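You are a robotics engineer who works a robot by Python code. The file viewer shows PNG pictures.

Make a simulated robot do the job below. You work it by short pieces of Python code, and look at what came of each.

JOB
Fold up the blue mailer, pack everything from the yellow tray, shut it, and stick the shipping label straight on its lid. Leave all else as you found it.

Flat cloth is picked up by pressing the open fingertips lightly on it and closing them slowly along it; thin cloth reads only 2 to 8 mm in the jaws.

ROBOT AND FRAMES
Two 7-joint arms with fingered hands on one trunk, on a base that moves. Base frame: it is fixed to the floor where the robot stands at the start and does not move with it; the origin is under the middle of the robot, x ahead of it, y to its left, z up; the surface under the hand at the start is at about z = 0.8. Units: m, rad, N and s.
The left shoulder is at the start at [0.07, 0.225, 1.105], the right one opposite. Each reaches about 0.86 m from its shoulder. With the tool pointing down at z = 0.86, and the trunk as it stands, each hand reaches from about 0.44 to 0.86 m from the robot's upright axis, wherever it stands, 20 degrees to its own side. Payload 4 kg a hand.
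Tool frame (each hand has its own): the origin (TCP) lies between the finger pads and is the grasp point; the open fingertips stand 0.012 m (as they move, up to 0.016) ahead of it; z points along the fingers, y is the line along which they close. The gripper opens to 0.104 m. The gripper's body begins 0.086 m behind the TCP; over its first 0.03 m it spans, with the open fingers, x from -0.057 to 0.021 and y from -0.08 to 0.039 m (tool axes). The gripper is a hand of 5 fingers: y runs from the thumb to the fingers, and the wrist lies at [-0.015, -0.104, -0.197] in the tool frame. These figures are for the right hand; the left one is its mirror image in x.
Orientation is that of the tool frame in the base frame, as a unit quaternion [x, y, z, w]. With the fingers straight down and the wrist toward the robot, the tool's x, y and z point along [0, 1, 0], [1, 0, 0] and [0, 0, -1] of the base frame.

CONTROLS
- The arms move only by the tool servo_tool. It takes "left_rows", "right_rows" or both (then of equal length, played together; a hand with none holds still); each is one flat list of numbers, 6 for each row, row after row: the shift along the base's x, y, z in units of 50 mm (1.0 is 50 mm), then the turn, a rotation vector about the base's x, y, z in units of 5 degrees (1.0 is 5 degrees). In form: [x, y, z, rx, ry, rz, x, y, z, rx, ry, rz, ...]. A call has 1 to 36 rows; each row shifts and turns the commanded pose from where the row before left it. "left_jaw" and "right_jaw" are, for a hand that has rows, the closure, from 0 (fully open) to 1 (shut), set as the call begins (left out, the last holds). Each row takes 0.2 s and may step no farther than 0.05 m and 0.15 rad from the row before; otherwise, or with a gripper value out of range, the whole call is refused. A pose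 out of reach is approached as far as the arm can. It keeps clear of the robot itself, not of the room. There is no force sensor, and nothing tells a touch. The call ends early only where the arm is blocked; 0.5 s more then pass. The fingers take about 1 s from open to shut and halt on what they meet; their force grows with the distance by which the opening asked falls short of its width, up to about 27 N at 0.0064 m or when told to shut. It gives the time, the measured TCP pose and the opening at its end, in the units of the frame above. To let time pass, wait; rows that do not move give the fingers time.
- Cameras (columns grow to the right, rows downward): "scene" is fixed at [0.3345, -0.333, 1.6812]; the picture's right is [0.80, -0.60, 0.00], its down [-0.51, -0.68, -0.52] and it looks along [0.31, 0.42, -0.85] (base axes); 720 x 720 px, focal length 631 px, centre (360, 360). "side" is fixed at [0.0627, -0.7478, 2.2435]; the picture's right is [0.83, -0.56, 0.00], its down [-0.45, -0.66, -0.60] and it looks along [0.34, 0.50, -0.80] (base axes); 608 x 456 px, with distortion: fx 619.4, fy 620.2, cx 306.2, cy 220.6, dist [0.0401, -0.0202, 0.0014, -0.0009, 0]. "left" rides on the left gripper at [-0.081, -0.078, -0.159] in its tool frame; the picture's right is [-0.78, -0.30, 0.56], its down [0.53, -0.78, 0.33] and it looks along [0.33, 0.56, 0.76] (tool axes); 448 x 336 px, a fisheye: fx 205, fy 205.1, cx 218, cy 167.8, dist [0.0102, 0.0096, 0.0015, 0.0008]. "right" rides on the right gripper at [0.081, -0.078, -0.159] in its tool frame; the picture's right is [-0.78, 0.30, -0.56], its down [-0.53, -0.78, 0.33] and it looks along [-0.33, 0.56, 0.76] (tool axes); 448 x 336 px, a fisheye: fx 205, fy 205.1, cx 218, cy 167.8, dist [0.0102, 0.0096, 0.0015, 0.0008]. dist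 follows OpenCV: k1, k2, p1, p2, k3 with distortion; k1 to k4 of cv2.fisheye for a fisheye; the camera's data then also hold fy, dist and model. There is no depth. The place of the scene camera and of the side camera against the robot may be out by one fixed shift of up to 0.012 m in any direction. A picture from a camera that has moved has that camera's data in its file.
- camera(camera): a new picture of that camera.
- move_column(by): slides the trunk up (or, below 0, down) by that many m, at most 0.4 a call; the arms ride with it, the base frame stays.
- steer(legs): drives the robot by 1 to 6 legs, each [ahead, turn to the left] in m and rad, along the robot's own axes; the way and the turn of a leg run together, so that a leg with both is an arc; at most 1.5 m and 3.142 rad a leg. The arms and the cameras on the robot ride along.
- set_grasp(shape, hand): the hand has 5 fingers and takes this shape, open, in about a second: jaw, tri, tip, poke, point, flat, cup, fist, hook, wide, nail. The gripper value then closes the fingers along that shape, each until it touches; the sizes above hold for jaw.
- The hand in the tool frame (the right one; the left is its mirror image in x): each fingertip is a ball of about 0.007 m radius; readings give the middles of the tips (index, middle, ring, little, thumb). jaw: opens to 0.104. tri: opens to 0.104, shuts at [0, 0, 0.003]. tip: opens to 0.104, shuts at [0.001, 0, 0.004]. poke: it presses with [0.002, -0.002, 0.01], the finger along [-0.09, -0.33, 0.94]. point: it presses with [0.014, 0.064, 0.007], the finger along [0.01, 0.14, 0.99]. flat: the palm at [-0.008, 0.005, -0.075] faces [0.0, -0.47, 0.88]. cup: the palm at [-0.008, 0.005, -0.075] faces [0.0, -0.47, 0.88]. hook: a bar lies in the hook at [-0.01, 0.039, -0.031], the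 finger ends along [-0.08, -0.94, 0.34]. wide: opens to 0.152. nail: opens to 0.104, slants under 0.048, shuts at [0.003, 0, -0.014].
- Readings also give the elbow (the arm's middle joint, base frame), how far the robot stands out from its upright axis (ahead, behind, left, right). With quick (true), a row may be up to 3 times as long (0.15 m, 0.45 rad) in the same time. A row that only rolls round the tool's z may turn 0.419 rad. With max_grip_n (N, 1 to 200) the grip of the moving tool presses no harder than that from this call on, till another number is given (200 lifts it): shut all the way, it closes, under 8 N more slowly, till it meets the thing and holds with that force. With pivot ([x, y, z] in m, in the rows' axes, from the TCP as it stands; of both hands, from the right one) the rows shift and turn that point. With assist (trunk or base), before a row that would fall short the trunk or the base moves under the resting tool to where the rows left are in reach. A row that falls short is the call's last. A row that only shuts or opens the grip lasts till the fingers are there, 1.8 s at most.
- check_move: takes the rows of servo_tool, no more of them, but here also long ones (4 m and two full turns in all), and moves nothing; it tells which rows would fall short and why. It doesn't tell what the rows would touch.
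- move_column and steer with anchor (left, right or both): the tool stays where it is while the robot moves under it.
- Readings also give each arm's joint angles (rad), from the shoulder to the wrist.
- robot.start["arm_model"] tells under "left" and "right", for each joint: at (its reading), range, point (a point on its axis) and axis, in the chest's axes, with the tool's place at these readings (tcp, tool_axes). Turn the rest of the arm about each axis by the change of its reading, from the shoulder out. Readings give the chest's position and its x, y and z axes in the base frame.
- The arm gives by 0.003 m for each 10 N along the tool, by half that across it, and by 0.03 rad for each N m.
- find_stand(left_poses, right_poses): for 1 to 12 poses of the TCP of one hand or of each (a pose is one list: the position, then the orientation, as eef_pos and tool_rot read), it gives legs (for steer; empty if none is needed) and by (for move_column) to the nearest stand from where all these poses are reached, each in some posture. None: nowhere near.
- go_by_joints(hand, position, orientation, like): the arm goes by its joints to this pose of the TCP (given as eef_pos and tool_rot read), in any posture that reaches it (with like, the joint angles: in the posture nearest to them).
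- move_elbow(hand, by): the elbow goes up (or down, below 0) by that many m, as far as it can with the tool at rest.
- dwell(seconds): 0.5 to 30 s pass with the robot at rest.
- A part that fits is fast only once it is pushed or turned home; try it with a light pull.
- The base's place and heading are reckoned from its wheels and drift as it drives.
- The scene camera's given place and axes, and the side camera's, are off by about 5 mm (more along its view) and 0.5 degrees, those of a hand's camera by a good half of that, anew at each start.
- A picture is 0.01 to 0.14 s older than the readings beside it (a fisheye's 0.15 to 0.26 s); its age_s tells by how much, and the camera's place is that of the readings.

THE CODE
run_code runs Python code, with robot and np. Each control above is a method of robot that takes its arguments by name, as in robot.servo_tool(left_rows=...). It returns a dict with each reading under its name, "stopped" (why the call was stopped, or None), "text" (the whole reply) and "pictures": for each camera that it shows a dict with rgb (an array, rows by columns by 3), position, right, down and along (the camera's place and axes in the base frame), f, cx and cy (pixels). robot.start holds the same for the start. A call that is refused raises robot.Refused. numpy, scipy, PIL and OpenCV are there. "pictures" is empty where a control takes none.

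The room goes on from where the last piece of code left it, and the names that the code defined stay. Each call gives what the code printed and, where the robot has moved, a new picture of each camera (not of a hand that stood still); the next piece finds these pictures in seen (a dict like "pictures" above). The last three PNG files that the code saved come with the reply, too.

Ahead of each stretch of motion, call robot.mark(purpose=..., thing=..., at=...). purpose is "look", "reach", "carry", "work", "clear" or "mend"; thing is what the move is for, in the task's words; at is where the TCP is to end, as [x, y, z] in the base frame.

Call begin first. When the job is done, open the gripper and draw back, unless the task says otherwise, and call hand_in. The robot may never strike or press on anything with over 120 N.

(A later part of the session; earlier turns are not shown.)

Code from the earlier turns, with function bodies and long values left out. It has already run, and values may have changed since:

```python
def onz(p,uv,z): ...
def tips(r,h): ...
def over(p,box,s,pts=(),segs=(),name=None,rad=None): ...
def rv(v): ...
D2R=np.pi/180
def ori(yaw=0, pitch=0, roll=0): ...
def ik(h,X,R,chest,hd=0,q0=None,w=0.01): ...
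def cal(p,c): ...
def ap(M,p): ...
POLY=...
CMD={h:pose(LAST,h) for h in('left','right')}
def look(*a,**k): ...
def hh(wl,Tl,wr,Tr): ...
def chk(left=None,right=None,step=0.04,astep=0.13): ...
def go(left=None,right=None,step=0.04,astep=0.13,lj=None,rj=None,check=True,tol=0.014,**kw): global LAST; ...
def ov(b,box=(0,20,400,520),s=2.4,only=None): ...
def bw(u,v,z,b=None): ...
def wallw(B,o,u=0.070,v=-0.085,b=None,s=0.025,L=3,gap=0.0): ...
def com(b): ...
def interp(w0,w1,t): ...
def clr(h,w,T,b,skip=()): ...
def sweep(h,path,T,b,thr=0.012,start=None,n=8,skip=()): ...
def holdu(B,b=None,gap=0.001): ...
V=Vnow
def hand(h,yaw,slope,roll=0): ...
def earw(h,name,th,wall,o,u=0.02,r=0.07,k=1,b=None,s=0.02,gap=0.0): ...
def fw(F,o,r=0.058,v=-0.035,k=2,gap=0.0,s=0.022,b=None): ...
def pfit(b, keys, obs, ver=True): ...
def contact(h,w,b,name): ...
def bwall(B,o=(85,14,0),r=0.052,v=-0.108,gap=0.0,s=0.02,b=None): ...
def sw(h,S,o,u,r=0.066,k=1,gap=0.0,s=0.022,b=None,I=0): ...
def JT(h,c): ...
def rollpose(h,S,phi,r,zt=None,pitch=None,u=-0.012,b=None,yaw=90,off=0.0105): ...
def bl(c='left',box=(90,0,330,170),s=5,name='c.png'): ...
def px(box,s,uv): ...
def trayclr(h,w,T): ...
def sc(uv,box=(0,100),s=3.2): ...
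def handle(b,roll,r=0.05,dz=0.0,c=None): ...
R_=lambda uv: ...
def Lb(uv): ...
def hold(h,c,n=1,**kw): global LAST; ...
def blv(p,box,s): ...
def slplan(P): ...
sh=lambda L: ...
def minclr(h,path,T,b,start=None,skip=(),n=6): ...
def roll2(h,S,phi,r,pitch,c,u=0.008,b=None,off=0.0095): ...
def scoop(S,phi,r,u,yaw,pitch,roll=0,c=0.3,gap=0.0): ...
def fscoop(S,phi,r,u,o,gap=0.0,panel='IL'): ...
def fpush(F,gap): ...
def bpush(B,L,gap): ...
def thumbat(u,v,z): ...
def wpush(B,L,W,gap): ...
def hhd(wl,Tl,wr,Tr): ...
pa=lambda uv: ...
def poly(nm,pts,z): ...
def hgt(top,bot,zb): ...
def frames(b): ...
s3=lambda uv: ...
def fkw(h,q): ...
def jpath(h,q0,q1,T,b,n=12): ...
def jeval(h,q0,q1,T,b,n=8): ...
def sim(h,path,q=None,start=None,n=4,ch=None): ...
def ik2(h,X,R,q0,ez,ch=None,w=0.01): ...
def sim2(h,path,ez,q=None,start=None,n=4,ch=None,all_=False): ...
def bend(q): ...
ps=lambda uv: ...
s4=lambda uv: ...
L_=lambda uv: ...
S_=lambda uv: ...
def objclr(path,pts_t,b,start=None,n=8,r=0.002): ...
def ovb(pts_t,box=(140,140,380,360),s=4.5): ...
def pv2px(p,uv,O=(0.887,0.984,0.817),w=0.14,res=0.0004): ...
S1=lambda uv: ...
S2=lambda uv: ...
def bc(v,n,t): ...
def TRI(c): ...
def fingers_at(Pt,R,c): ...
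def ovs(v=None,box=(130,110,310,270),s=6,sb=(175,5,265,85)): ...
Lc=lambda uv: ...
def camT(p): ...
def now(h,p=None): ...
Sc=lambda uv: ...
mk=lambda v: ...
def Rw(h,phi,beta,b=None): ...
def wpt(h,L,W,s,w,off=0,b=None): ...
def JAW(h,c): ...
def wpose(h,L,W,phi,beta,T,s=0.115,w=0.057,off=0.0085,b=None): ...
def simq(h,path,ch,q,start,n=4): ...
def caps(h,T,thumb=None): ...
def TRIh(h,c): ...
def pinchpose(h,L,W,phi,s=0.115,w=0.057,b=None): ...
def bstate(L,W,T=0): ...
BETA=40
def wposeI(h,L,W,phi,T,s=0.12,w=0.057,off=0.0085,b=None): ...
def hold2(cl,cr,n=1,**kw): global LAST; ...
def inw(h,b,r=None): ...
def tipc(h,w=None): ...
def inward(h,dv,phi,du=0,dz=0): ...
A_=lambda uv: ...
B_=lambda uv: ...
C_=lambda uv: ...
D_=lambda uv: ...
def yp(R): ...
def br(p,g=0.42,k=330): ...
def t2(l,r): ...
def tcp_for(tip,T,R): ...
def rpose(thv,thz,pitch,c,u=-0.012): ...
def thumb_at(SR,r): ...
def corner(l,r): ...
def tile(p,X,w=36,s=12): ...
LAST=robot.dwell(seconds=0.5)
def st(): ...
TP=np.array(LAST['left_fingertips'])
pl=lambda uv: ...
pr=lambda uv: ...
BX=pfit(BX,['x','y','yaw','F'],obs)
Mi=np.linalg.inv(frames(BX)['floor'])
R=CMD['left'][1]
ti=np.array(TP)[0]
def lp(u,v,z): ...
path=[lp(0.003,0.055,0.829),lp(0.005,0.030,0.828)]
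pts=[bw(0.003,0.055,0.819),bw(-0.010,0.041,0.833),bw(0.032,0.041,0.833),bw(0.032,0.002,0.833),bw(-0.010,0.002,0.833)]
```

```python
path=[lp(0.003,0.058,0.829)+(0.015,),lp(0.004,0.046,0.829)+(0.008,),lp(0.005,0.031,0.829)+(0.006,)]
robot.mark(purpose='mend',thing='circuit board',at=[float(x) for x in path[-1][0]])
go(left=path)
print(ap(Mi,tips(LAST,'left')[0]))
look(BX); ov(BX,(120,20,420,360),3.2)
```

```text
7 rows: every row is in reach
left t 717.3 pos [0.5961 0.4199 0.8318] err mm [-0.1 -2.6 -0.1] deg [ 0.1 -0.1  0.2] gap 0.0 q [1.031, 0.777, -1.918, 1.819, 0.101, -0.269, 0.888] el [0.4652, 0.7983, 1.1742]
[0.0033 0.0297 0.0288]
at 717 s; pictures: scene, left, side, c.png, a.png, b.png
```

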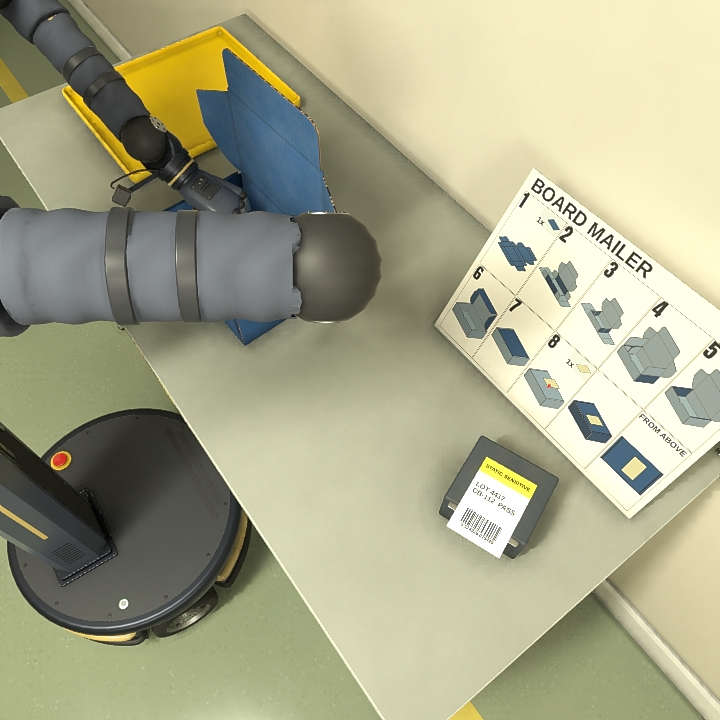

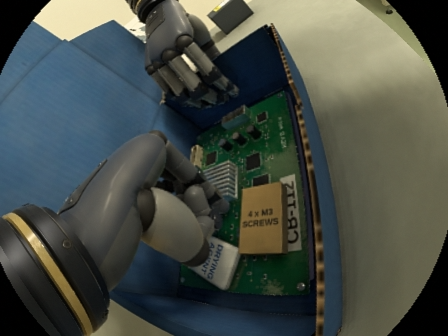

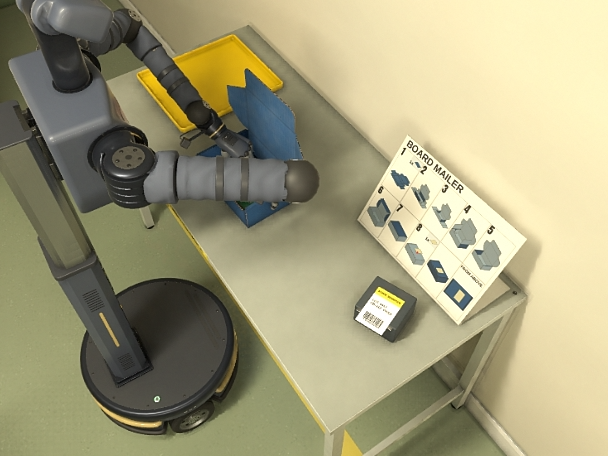

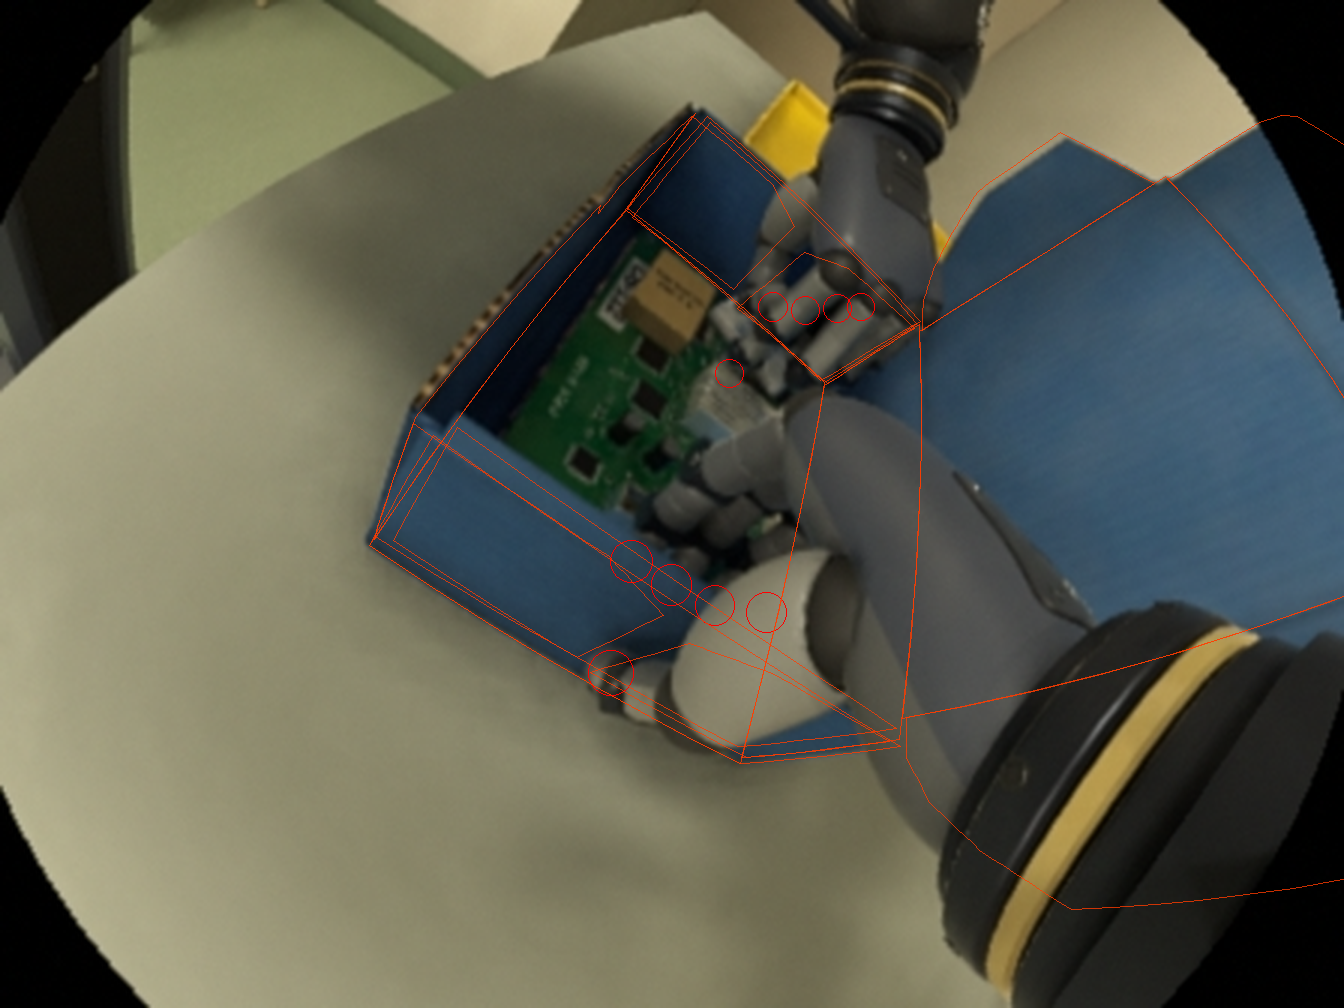

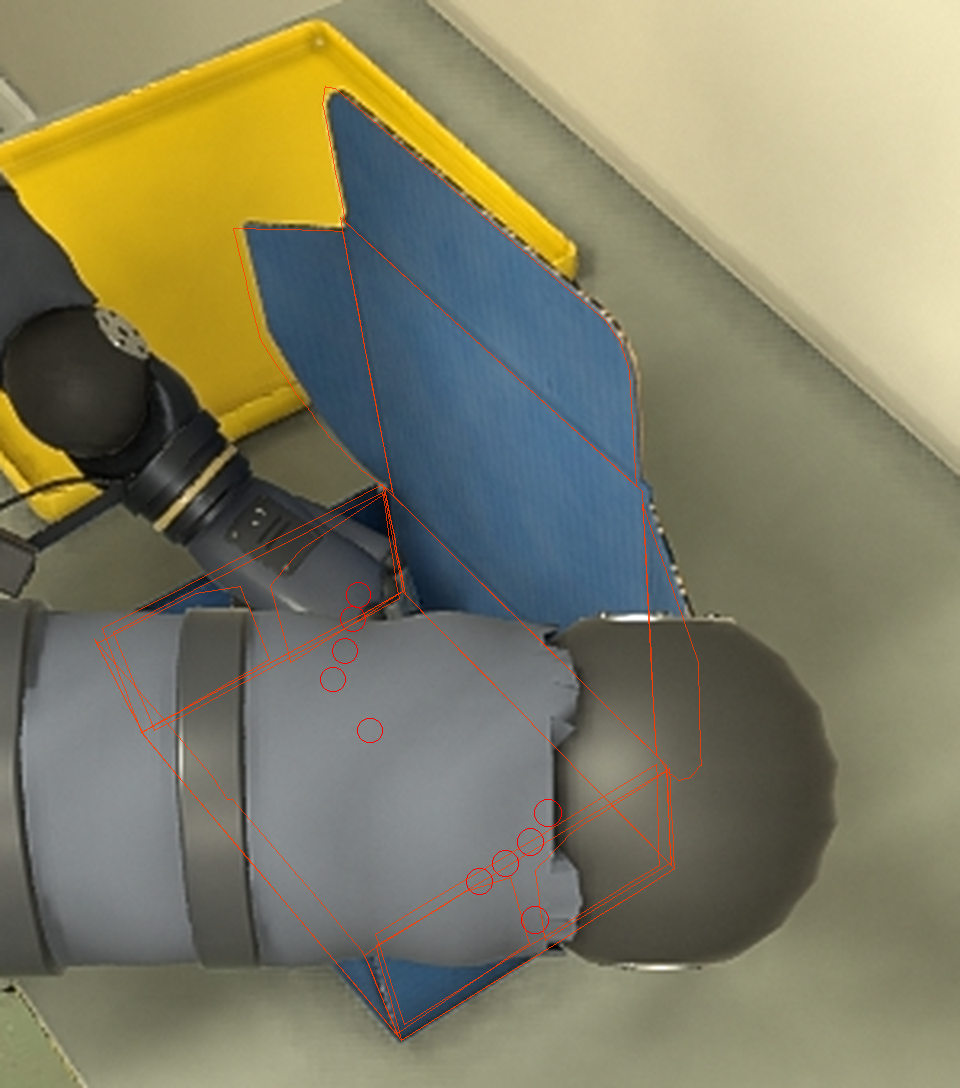

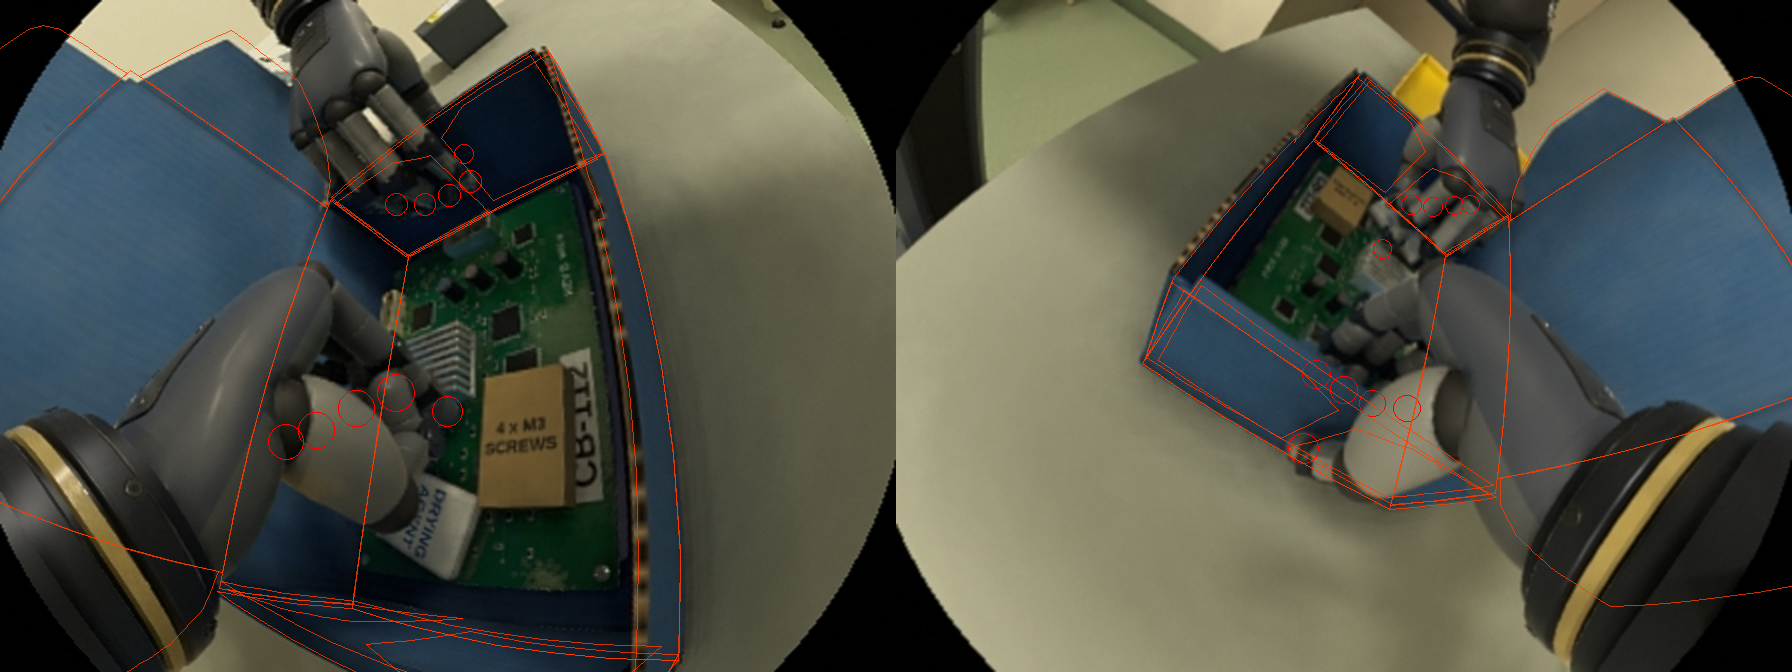

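```python
V['left']=cal(robot.camera(camera='left')['pictures']['left'],'left')
p=V['left']
g=dict(p); g['rgb']=np.clip(255*(p['rgb']/255.)**0.55,0,255).astype(np.uint8)
S=[]
for v in (-0.126,-0.11,-0.10,-0.09,0.09,0.10,0.11,0.126):
    S.append((bw(-0.08,v,0.819),bw(0.08,v,0.819)))
over(g,(160,60,360,336),4.2,np.zeros((0,3)),S,'a.png')
over(g,(160,60,360,336),4.2,np.zeros((0,3)),(),'b.png')
```

```text
at 717 s; pictures: a.png, b.png
```

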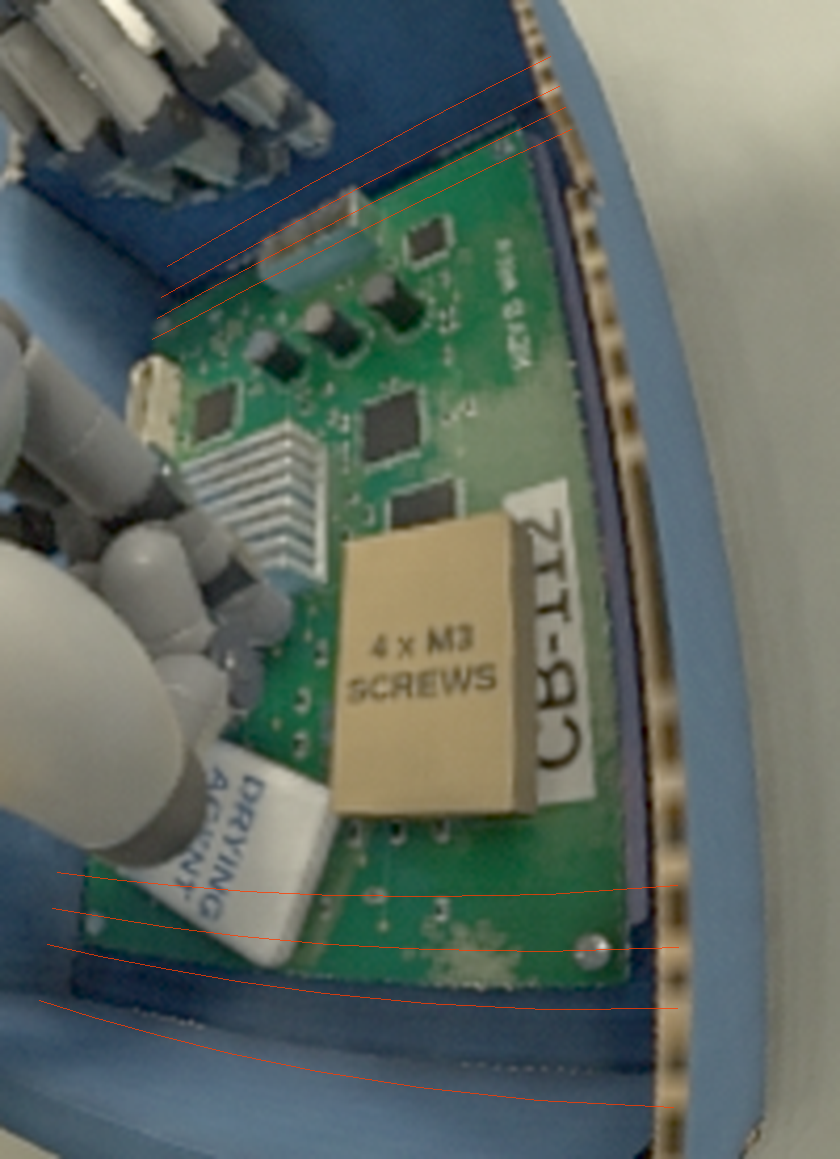

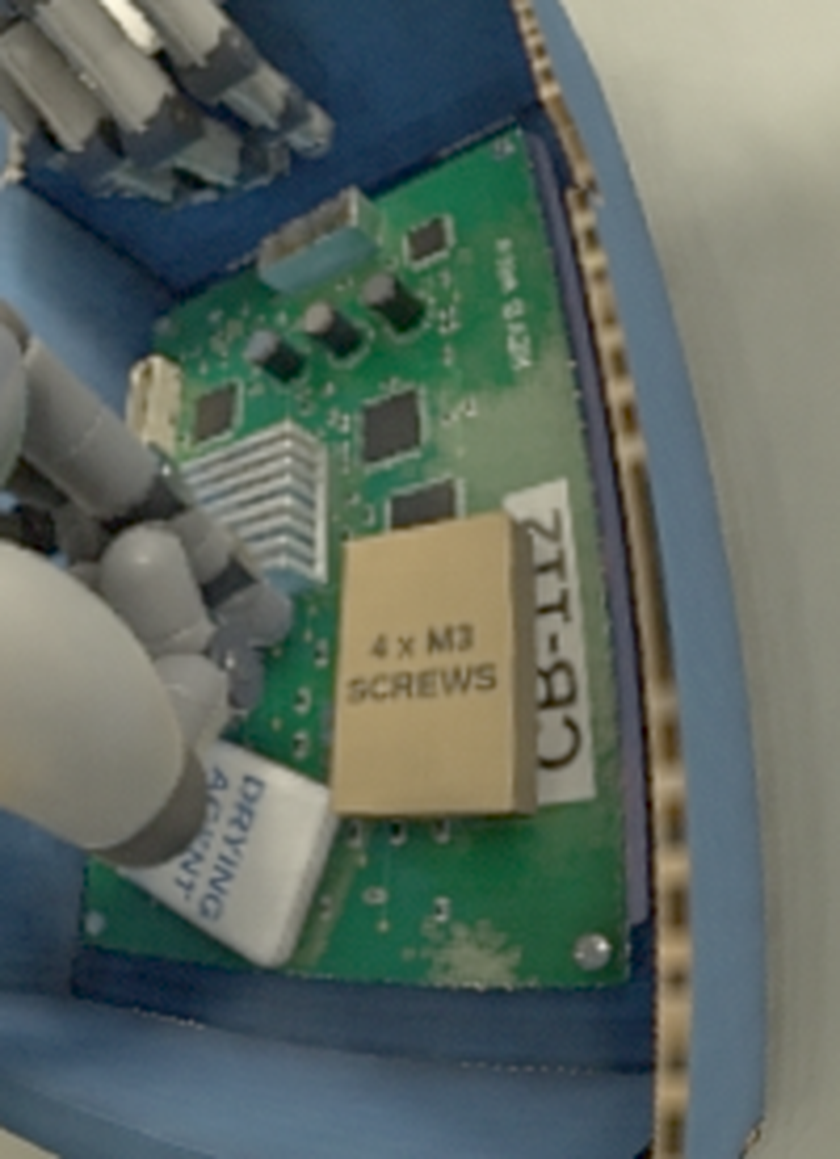

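```python
import linecache
for (uv,z) in [((640,920),0.817),((540,140),0.817),((625,985),0.819),((520,128),0.819),((80,948),0.819)]:
    X=onz(V['left'],px((160,60,360,336),4.2,uv),z); print(uv,np.round(ap(Mi,X),4))
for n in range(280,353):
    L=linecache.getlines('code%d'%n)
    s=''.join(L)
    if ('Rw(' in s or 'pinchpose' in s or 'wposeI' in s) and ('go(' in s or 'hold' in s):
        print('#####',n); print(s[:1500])
```

```text
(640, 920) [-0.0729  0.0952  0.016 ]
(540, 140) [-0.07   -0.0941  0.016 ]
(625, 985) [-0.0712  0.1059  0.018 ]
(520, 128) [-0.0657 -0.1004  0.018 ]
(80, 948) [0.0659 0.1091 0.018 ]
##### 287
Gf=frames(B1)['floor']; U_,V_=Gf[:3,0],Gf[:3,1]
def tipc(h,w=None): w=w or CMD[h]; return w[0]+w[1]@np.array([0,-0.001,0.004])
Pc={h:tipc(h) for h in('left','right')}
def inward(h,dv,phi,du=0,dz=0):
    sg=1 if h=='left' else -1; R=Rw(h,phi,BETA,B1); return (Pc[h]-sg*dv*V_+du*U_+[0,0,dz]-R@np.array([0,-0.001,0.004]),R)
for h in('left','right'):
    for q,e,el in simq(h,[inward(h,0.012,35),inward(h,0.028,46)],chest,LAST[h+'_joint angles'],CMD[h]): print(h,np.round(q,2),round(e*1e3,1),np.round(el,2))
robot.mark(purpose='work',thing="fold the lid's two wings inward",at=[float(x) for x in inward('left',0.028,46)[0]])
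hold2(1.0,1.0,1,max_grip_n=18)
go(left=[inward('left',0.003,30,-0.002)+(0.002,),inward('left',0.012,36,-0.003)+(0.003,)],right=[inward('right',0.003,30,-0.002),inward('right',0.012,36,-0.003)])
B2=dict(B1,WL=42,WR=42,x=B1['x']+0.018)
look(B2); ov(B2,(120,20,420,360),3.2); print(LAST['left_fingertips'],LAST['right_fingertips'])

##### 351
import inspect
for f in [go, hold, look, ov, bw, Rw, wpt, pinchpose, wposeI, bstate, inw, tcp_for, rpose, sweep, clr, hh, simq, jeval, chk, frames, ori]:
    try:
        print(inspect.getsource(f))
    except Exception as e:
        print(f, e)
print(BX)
at 717 s; pictures: none, as the robot has not moved
```

```python
chest=np.array(LAST['chest position']); hd=LAST['robot x, y, heading'][2]
def pinchJ(h,L,W,phi,s=0.115,w=0.055,b=None):
    R=Rw(h,phi,BETA,b); return (wpt(h,L,W,s,w,0,b)-R@np.array([0,0,0.0035]),R)
def pushJ(h,L,W,phi,c,s=0.118,w=0.055,off=0.008,b=None,th=0):
    G=frames(b or BX)['floor']; R=rv(-G[:3,1]*th*D2R)@Rw(h,phi,BETA,b); return (wpt(h,L,W,s,w,off,b)-R@JAW(h,c)[0],R)
q0={'left':[0.8,1.16,-1.52,2.33,-0.2,-1.15,2.72],'right':[0.94,1.37,-1.66,2.38,-0.22,-0.74,2.65]}
for h in('left','right'):
    g=pinchJ(h,0,21,24); pre=(g[0]-g[1][:,2]*0.05,g[1])
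    print(h,'pre',np.round(pre[0],3),yp(pre[1]))
    sweep(h,[g],JAW(h,0.6),bstate(0,21),0.02,start=pre)
    sts=[(0,21,24),(1,42,31),(2,62,35)]
    s1=[pinchJ(h,L,W,ph) for L,W,ph in sts]
    sweep(h,s1[1:],JAW(h,0.96),[bstate(L,W) for L,W,_ in sts],0.012,start=g)
    sts2=[(2,62,35),(3,80,25),(5,96,15),(20,96,12),(35,94,12),(48,92,12)]
    s2=[pushJ(h,L,W,ph,0.55) for L,W,ph in sts2]
    sweep(h,s2[1:],JAW(h,0.55),[bstate(L,W) for L,W,_ in sts2],0.015,start=s2[0])
    q=ik(h,pre[0],pre[1],chest,hd,q0[h])[0]; print(np.round(q,2))
    for q,e,el in simq(h,s1+s2,chest,q,pre): print(np.round(q,2),round(e*1e3,1),np.round(el,2))
```

```text
left pre [0.636 0.604 1.034] [ 27.  -0. -50.]
l 0 [0.653 0.57  1.002] WL:f0 19o@0.4
l 0 [0.634 0.558 1.001] WL:f0 0o@1.0
l 1 [0.621 0.542 1.   ] WL:f0 -2o@1.0
l 0 [0.587 0.523 0.997] WL:f0 -0o@0.8
l 1 [0.58  0.513 0.995] WL:f0 -0o@0.6
l 2 [0.553 0.513 0.974] WL:f0 -0o@0.5
l 3 [0.532 0.514 0.947] WL:f0 -0o@0.4
l 4 [0.52  0.516 0.921] WL:f0 -0o@0.4
[ 0.86  1.5  -1.49  2.31 -0.13 -0.57  2.61]
[ 0.83  1.33 -1.5   2.23 -0.18 -0.67  2.62] 0.0 [0.33 0.9  1.24]
[ 0.77  1.28 -1.51  2.33 -0.24 -0.93  2.69] 0.0 [0.34 0.9  1.23]
[ 0.74  1.2  -1.52  2.38 -0.27 -1.11  2.71] 0.0 [0.35 0.89 1.21]
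[ 0.69  1.19 -1.54  2.43 -0.33 -1.18  2.72] 0.0 [0.35 0.89 1.2 ]
[ 0.71  1.26 -1.56  2.42 -0.35 -0.96  2.68] 0.0 [0.34 0.9  1.22]
[ 0.75  1.3  -1.58  2.38 -0.34 -0.72  2.61] 0.0 [0.33 0.9  1.23]
[ 0.67  1.32 -1.6   2.37 -0.51 -0.68  2.69] 0.0 [0.32 0.9  1.23]
[ 0.57  1.3  -1.62  2.33 -0.68 -0.7   2.78] 0.0 [0.32 0.9  1.22]
[ 0.51  1.26 -1.64  2.26 -0.81 -0.71  2.86] 0.0 [0.32 0.9  1.2 ]
right pre [0.656 0.181 1.034] [-21.  -0.  50.]
r 0 [0.67  0.217 1.002] WR:f0 19o@0.4
r 0 [0.65  0.226 1.001] WR:f0 0o@1.0
r 1 [0.636 0.241 1.   ] WR:f0 -2o@1.0
r 0 [0.6   0.256 0.997] WR:f0 -0o@0.8
r 1 [0.592 0.266 0.995] WR:f0 -0o@0.6
r 2 [0.565 0.263 0.974] WR:f0 -0o@0.5
r 3 [0.544 0.26  0.947] WR:f0 -0o@0.4
r 4 [0.533 0.257 0.921] WR:f0 -0o@0.4
[ 1.16  1.23 -1.7   2.19  0.08 -0.56  2.42]
[ 1.08  1.08 -1.68  2.11 -0.03 -0.63  2.49] 0.0 [ 0.36 -0.14  1.23]
[ 1.    1.04 -1.66  2.22 -0.11 -0.88  2.58] 0.0 [ 0.37 -0.14  1.21]
[ 0.95  0.98 -1.65  2.27 -0.15 -1.06  2.62] 0.0 [ 0.37 -0.13  1.19]
[ 0.91  0.99 -1.67  2.33 -0.21 -1.12  2.63] 0.0 [ 0.37 -0.13  1.19]
[ 0.95  1.05 -1.7   2.32 -0.2  -0.9   2.57] 0.0 [ 0.36 -0.14  1.2 ]
[ 1.01  1.08 -1.74  2.28 -0.17 -0.68  2.48] 0.0 [ 0.36 -0.14  1.21]
[ 0.93  1.11 -1.75  2.27 -0.3  -0.61  2.51] 0.0 [ 0.34 -0.15  1.21]
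[ 0.81  1.11 -1.74  2.25 -0.46 -0.61  2.59] 0.0 [ 0.33 -0.15  1.19]
[ 0.72  1.1  -1.73  2.19 -0.6  -0.6   2.67] 0.0 [ 0.32 -0.15  1.18]
at 717 s; pictures: none, as the robot has not moved
```

```python
def tpt(L,T,r,v=0,off=0,b=None): return ap(frames(dict(b or BX,L=L,T=T))['T'],(r,v,-off))
def Rt(th,beta,b=None,h='right'):
    G=frames(b or BX)['floor']; return rv(-G[:3,1]*th*D2R)@Rw(h,0,beta,b)
def tpinch(L,T,th,beta,r=0.05,v=-0.03,b=None):
    R=Rt(th,beta,b); return (tpt(L,T,r,v,0,b)-R@np.array([0,0,0.0035]),R)
def tpush(L,T,th,beta,c,r=0.05,v=-0.03,off=0.008,b=None):
    R=Rt(th,beta,b); return (tpt(L,T,r,v,off,b)-R@JAW('right',c)[0],R)
qw=[0.72,1.1,-1.73,2.19,-0.6,-0.6,2.67]; wend=pushJ('right',48,92,12,0.55)
for beta in(40,55,70):
    print('beta',beta)
    g=tpinch(48,0,48,beta); pre=(g[0]-g[1][:,2]*0.05,g[1])
    P=[(wend[0]+[-0.03,-0.03,0.03],wend[1]),pre,g,tpinch(49,30,60,beta),tpinch(50,55,75,beta),tpush(54,85,75,beta,0.5),tpush(60,108,75,beta,0.5),tpush(72,108,75,beta,0.5)]
    for w,(q,e,el) in zip(P,simq('right',P,chest,qw,wend,n=6)): print(np.round(w[0],3),yp(w[1]),np.round(q,2),round(e*1e3,1),np.round(el,2),'wrist',np.round(w[0]+w[1]@[-.015,-.104,-.197],2))
```

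```text
beta 40
[0.503 0.227 0.951] [-9.  0. 50.] [ 0.7   1.27 -1.73  2.32 -0.66 -0.56  2.7 ] 0.0 [ 0.28 -0.17  1.22] wrist [0.37 0.09 1.07]
[0.493 0.314 1.06 ] [44. 60. 31.] [ 0.58  1.09 -1.72  2.37 -1.53 -0.84  2.61] 0.0 [ 0.3  -0.14  1.16] wrist [0.35 0.15 1.06]
[0.514 0.353 1.038] [44. 60. 31.] [ 0.59  0.91 -1.69  2.26 -1.43 -0.84  2.53] 0.0 [ 0.33 -0.11  1.13] wrist [0.37 0.19 1.04]
[0.5   0.352 1.012] [49. 70. 23.] [ 0.54  0.85 -1.76  2.08 -1.79 -0.99  2.66] 0.0 [ 0.33 -0.1   1.11] wrist [0.36 0.18 0.98]
[0.499 0.352 0.986] [52. 80. 11.] [ 0.52  0.75 -1.8   1.83 -2.07 -1.19  2.73] 0.0 [ 0.34 -0.07  1.09] wrist [0.37 0.19 0.92]
[0.496 0.348 0.924] [52. 80. 11.] [ 0.47  0.65 -1.83  1.58 -2.12 -1.31  2.84] 0.0 [ 0.34 -0.05  1.06] wrist [0.37 0.18 0.85]
[0.507 0.349 0.894] [52. 80. 11.] [ 0.46  0.58 -1.83  1.42 -2.13 -1.36  2.91] 0.0 [ 0.34 -0.03  1.05] wrist [0.38 0.18 0.82]
[0.502 0.349 0.857] [52. 80. 11.] [ 0.42  0.5  -1.84  1.24 -2.15 -1.44  2.98] 0.0 [ 0.34 -0.    1.03] wrist [0.37 0.18 0.79]
beta 55
[0.503 0.227 0.951] [-9.  0. 50.] [ 0.7   1.27 -1.73  2.32 -0.66 -0.56  2.7 ] 0.0 [ 0.28 -0.17  1.22] wrist [0.37 0.09 1.07]
[0.485 0.324 1.066] [30. 54. 23.] [ 0.48  0.95 -1.71  2.49 -1.26 -1.07  2.05] 2.1 [ 0.31 -0.12  1.12] wrist [0.31 0.19 1.09]
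[0.514 0.354 1.039] [30. 54. 23.] [ 0.52  0.82 -1.68  2.36 -1.18 -1.06  2.04] 0.0 [ 0.33 -0.09  1.1 ] wrist [0.34 0.22 1.06]
[0.5   0.353 1.012] [34. 65. 17.] [ 0.45  0.78 -1.75  2.17 -1.58 -1.12  2.22] 0.0 [ 0.32 -0.08  1.08] wrist [0.32 0.22 1.  ]
[0.498 0.353 0.987] [37. 78.  9.] [ 0.44  0.69 -1.8   1.9  -1.9  -1.28  2.37] 0.0 [ 0.33 -0.06  1.07] wrist [0.33 0.22 0.93]
[0.495 0.348 0.924] [37. 78.  9.] [ 0.4   0.61 -1.82  1.65 -1.95 -1.38  2.51] 0.0 [ 0.32 -0.04  1.05] wrist [0.33 0.21 0.86]
[0.505 0.348 0.894] [37. 78.  9.] [ 0.39  0.55 -1.82  1.51 -1.96 -1.42  2.59] 0.0 [ 0.32 -0.02  1.04] wrist [0.34 0.21 0.83]
[0.5   0.348 0.858] [37. 78.  9.] [ 0.35  0.48 -1.83  1.33 -1.98 -1.48  2.67] 0.0 [0.32 0.   1.02] wrist [0.33 0.21 0.8 ]
beta 70
[0.503 0.227 0.951] [-9.  0. 50.] [ 0.7   1.27 -1.73  2.32 -0.66 -0.56  2.7 ] 0.0 [ 0.28 -0.17  1.22] wrist [0.37 0.09 1.07]
[0.48  0.336 1.07 ] [18. 50. 13.] [-0.32  0.58 -1.03  2.49 -1.28 -0.81  1.4 ] 10.7 [ 0.14 -0.02  1.03] wrist [0.28 0.24 1.11]
[0.514 0.355 1.039] [18. 50. 13.] [-0.3   0.46 -0.93  2.39 -1.12 -0.71  1.3 ] 4.1 [0.14 0.01 1.02] wrist [0.31 0.26 1.08]
[0.499 0.354 1.012] [20. 62. 10.] [-0.3   0.53 -1.01  2.19 -1.77 -0.73  1.89] 0.0 [ 0.14 -0.01  1.03] wrist [0.3  0.26 1.01]
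[0.497 0.354 0.987] [22. 76.  5.] [-0.16  0.54 -1.15  1.91 -2.17 -1.    2.25] 0.0 [ 0.18 -0.01  1.02] wrist [0.3  0.26 0.93]
[0.493 0.348 0.925] [22. 76.  5.] [-0.13  0.5  -1.19  1.67 -2.24 -1.13  2.4 ] 0.0 [0.19 0.   1.01] wrist [0.3  0.26 0.87]
[0.503 0.348 0.895] [22. 76.  5.] [-0.09  0.45 -1.2   1.53 -2.26 -1.18  2.48] 0.0 [0.2  0.02 1.01] wrist [0.31 0.26 0.84]
[0.498 0.348 0.858] [22. 76.  5.] [-0.07  0.39 -1.22  1.36 -2.29 -1.27  2.56] 0.0 [0.2  0.03 1.  ] wrist [0.3  0.26 0.8 ]
at 717 s; pictures: none, as the robot has not moved
```

```python
B0=dict(BX,WL=21,WR=19)
# right withdrawal
XR,RR0=CMD['right']; print(XR,yp(RR0))
for up in [(XR+[-0.004,-0.004,0.062],RR0),(XR+[-0.01,-0.02,0.07],RR0),(XR+[-0.012,-0.03,0.07],ori(90,8,5))]:
    sweep('right',[(XR+[0,0,0.04],RR0),up],JAW('right',0.62),B0,0.012)
    q=simq('right',[up],chest,LAST['right_joint angles'],CMD['right'])[-1][0]
    g=pinchJ('right',0,20,24)
    for back,du in[(0.05,0),(0.06,-0.015)]:
        pre=(g[0]-g[1][:,2]*back+[du,0,0],g[1]); q1=ik('right',pre[0],pre[1],chest,hd,[1.16,1.23,-1.7,2.19,0.08,-0.56,2.42])[0]
        print(np.round(q,2),np.round(q1,2),jeval('right',q,q1,JAW('right',0.62),B0,16))
# left withdrawal
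XL,RL0=CMD['left']
l1=(XL+[-0.001,0.005,0.02],RL0); l2=(np.array([0.575,0.455,0.935]),ori(-55,10,-5))
sweep('left',[l1,l2],TP,B0,0.02)
g=pinchJ('left',0,22,25); pre=(g[0]-g[1][:,2]*0.05,g[1])
la=[(np.array([0.575,0.53,0.99]),ori(-15,5,-28)),(pre[0]+[-0.025,0,0],Rw('left',20,BETA+3)),pre,g]
sweep('left',la,JAW('left',0.2),B0,0.02,start=l2); sweep('left',la,JAW('left',0.6),B0,0.02,start=l2)
for q,e,el in simq('left',[l1,l2]+la,chest,LAST['left_joint angles'],CMD['left']): print(np.round(q,2),round(e*1e3,1),np.round(el,2))
chk(left=[l1,l2]+la)
```

```text
[0.5912 0.2625 0.8539] [95.  2.  0.]
r 0 [0.591 0.262 0.894] 
r 1 [0.587 0.258 0.916] 
[ 1.7   0.57 -2.44  1.77 -0.5   0.36  1.63] [ 1.16  1.23 -1.7   2.19  0.08 -0.56  2.42] (-10, np.float64(0.233), np.float64(1.034), np.float64(0.657))
[ 1.7   0.57 -2.44  1.77 -0.5   0.36  1.63] [ 1.16  1.29 -1.7   2.25  0.07 -0.56  2.42] (-10, np.float64(0.232), np.float64(1.04), np.float64(0.64))
r 0 [0.591 0.262 0.894] 
r 1 [0.581 0.242 0.924] 
[ 1.74  0.62 -2.45  1.81 -0.51  0.37  1.61] [ 1.16  1.23 -1.7   2.19  0.08 -0.56  2.42] (-10, np.float64(0.229), np.float64(1.034), np.float64(0.657))
[ 1.74  0.62 -2.45  1.81 -0.51  0.37  1.61] [ 1.16  1.29 -1.7   2.25  0.07 -0.56  2.42] (-10, np.float64(0.228), np.float64(1.04), np.float64(0.64))
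r 0 [0.591 0.262 0.894] 
r 1 [0.579 0.232 0.924] 
[ 1.63  0.74 -2.35  1.76 -0.44  0.48  1.57] [ 1.16  1.23 -1.7   2.19  0.08 -0.56  2.42] (-9, np.float64(0.202), np.float64(1.034), np.float64(0.657))
[ 1.63  0.74 -2.35  1.76 -0.44  0.48  1.57] [ 1.16  1.29 -1.7   2.25  0.07 -0.56  2.42] (-9, np.float64(0.2), np.float64(1.04), np.float64(0.64))
l 0 [0.595 0.428 0.852] 
l 1 [0.575 0.455 0.935] 
l 0 [0.575 0.53  0.99 ] WL:f3 5i@1.0
l 1 [0.609 0.603 1.034] WL:f1 -7i@0.4
l 2 [0.634 0.603 1.034] 
l 3 [0.652 0.569 1.002] 
l 0 [0.575 0.53  0.99 ] WL:f3 12i@1.0
l 1 [0.609 0.603 1.034] WL:f1 -3i@0.4
l 2 [0.634 0.603 1.034] WL:f0 16o@0.2
l 3 [0.652 0.569 1.002] WL:f0 17o@0.4
[ 1.1   0.81 -1.96  1.87  0.14 -0.27  0.88] 0.0 [0.47 0.81 1.19]
[ 1.33  0.98 -2.03  2.15  0.41 -0.39  0.95] 0.0 [0.45 0.85 1.25]
[ 1.18  1.35 -1.8   2.31  0.42 -0.46  1.52] 0.0 [0.34 0.91 1.27]
[ 1.05  1.56 -1.69  2.36 -0.08 -0.53  2.51] 0.0 [0.28 0.92 1.3 ]
[ 1.04  1.5  -1.68  2.32 -0.15 -0.6   2.65] 0.0 [0.3  0.92 1.29]
[ 1.    1.32 -1.69  2.24 -0.22 -0.71  2.7 ] 0.0 [0.34 0.9  1.25]
20 rows: every row is in reach
at 717 s; pictures: scene, side
```

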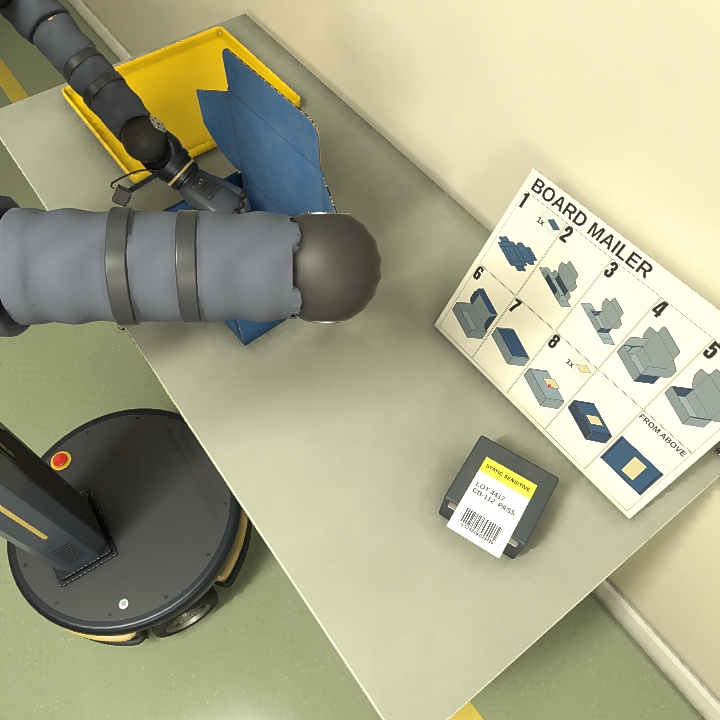

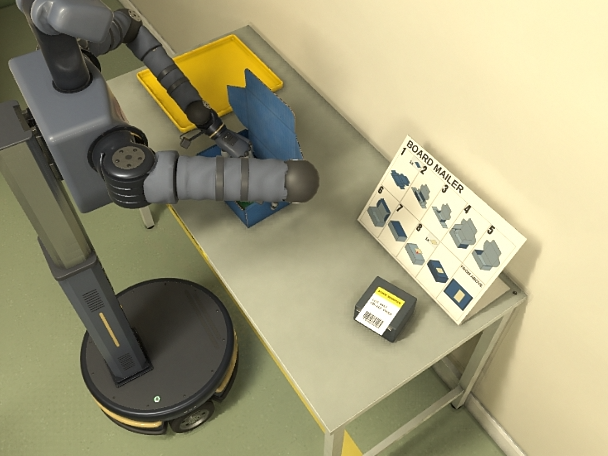

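```python
gR=pinchJ('right',0,20,24); preR=(gR[0]-gR[1][:,2]*0.05,gR[1])
up=(XR+[-0.022,-0.02,0.066],ori(93,4,0))
sweep('right',[(XR+[-0.004,0,0.04],RR0),up],JAW('right',0.62),B0,0.015)
q=simq('right',[up],chest,LAST['right_joint angles'],CMD['right'])[-1][0]
for d in [(-0.04,-0.01,0),(-0.055,-0.015,-0.005),(-0.05,-0.03,0)]:
    t=(preR[0]+d,preR[1]); q1=ik('right',t[0],t[1],chest,hd,[1.16,1.23,-1.7,2.19,0.08,-0.56,2.42])[0]
    print(d,np.round(q1,2),jeval('right',q,q1,JAW('right',0.62),B0,16)); sweep('right',[preR,gR],JAW('right',0.6),B0,0.025,start=t)
gL=pinchJ('left',0,22,25); preL=(gL[0]-gL[1][:,2]*0.05,gL[1])
l2=(np.array([0.562,0.465,0.935]),ori(-52,10,-5))
sweep('left',[l1,l2],TP,B0,0.02)
la=[(np.array([0.55,0.545,0.99]),ori(-15,5,-28)),(preL[0]+[-0.04,0.018,0],Rw('left',18,BETA+3)),preL,gL]
sweep('left',la,JAW('left',0.3),B0,0.025,start=l2); sweep('left',la,JAW('left',0.6),B0,0.025,start=l2)
print(hh(l2,JAW('left',0),up,JAW('right',0.62)))
sweep('left',[l2],JAW('left',0),B0,0.04,start=l2)
for q,e,el in simq('left',[l1,l2]+la,chest,LAST['left_joint angles'],CMD['left']): print(np.round(q,2),round(e*1e3,1),np.round(el,2))
chk(left=[l1,l2]+la)
```

```text
r 0 [0.587 0.262 0.894] SR:tht 12o@0.9
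r 1 [0.569 0.242 0.92 ] 
(-0.04, -0.01, 0) [ 1.1   1.34 -1.7   2.3  -0.03 -0.56  2.47] (-1, np.float64(0.214), np.float64(1.034), np.float64(0.617))
r 0 [0.657 0.181 1.034] WR:f0 20o@0.8
r 1 [0.671 0.216 1.002] WR:f0 17o@0.4
(-0.055, -0.015, -0.005) [ 1.07  1.38 -1.71  2.33 -0.1  -0.55  2.52] (12, np.float64(0.206), np.float64(1.029), np.float64(0.602))
r 0 [0.657 0.181 1.034] WR:f0 20o@0.8
r 1 [0.671 0.216 1.002] WR:f0 17o@0.4
(-0.05, -0.03, 0) [ 1.1   1.41 -1.71  2.3  -0.06 -0.49  2.48] (6, np.float64(0.214), np.float64(1.034), np.float64(0.608))
r 0 [0.657 0.181 1.034] WR:f0 22o@0.9
r 1 [0.671 0.216 1.002] WR:f0 17o@0.4
l 0 [0.595 0.428 0.852] 
l 1 [0.562 0.465 0.935] 
l 0 [0.55  0.545 0.99 ] 
l 1 [0.594 0.621 1.034] WL:f1 15i@0.2
l 2 [0.634 0.603 1.034] 
l 3 [0.652 0.569 1.002] 
l 0 [0.55  0.545 0.99 ] 
l 1 [0.594 0.621 1.034] WL:f1 21i@0.4
l 2 [0.634 0.603 1.034] WL:f0 22o@0.9
l 3 [0.652 0.569 1.002] WL:f0 17o@0.4
f0-f1 108
l 0 [0.562 0.465 0.935] EFL:tht 34i@0.1 | SL:tht 30i@0.1 | IL:tht 29o@0.1
[ 1.1   0.81 -1.96  1.87  0.14 -0.27  0.88] 0.0 [0.47 0.81 1.19]
[ 1.25  1.05 -1.97  2.2   0.34 -0.45  0.99] 0.0 [0.43 0.86 1.24]
[ 1.13  1.44 -1.8   2.36  0.36 -0.43  1.52] 0.0 [0.31 0.91 1.28]
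[ 1.15  1.65 -1.81  2.35 -0.12 -0.41  2.5 ] 0.0 [0.25 0.92 1.31]
[ 1.16  1.49 -1.8   2.32 -0.16 -0.61  2.67] 0.0 [0.3  0.92 1.29]
[ 1.1   1.32 -1.81  2.24 -0.24 -0.71  2.74] 0.0 [0.35 0.9  1.26]
20 rows: every row is in reach
at 717 s; pictures: scene, side
```

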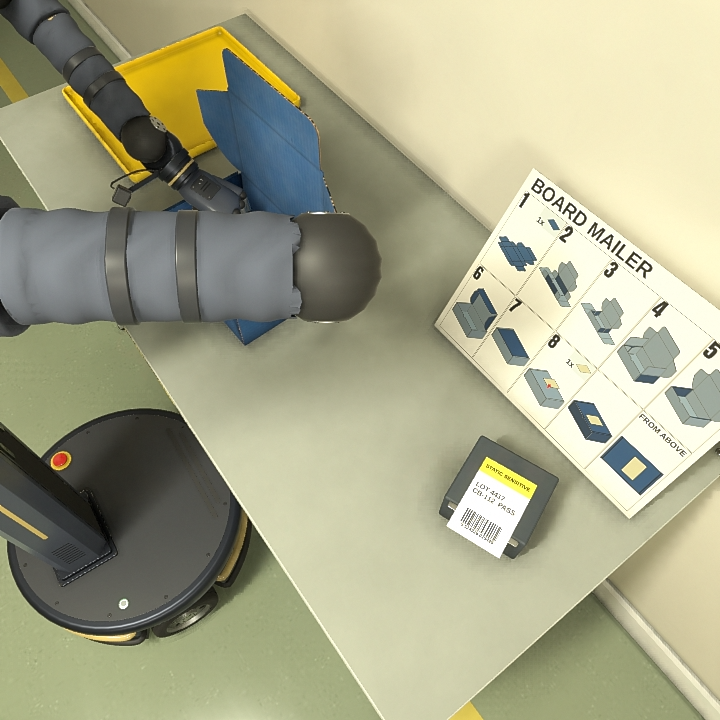

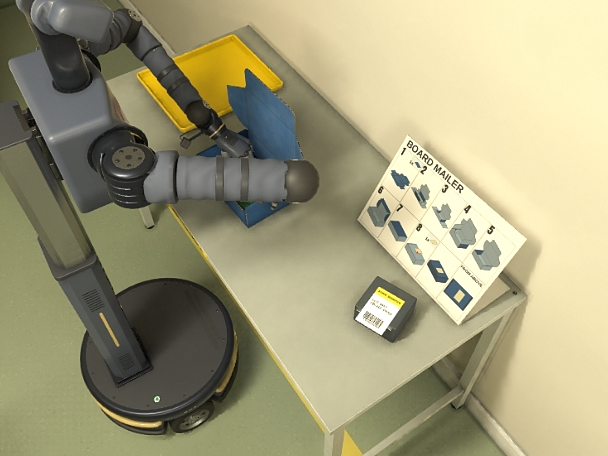

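```python
robot.mark(purpose='clear',thing='circuit board',at=[float(x) for x in l2[0]])
l0=(XL+[0,0.004,0.004],RL0,0.004)
go(left=[l0,(XL+[-0.004,0.007,0.04],RL0,0.02),l2],right=[(XR+[0,-0.001,0.004],RR0),(XR+[-0.002,0,0.044],RR0),up],rj=0.62)
LAST=robot.set_grasp(shape='jaw',hand='left'); print(LAST['left_fingertips'],LAST['left_eef_pos'])
look(B0); ov(B0,(120,20,420,360),3.2)
```

```text
7 rows: every row is in reach
left t 719.2 pos [0.5637 0.4645 0.9339] err mm [ 1.7 -0.5 -1.1] deg [ 0.5 -0.1  0.3] gap 0.0 q [1.267, 1.031, -1.99, 2.201, 0.316, -0.463, 1.023] el [0.4315, 0.8594, 1.2493]
right t 719.2 pos [0.5699 0.243  0.9172] err mm [ 0.7  0.5 -2.7] deg [ 0.2 -0.2 -0.3] gap 0.0386 q [1.702, 0.668, -2.443, 1.85, -0.508, 0.326, 1.588] el [0.4826, -0.0655, 1.3292]
[[-0.0047, 0.0568, 0.0034], [0.0114, 0.0515, 0.0051], [0.0269, 0.0509, 0.0015], [0.0437, 0.0471, -0.0139], [-0.0001, -0.0565, 0.0023]] [0.5641, 0.4644, 0.9336]
at 720 s; pictures: scene, right, left, side, c.png, a.png, b.png
```

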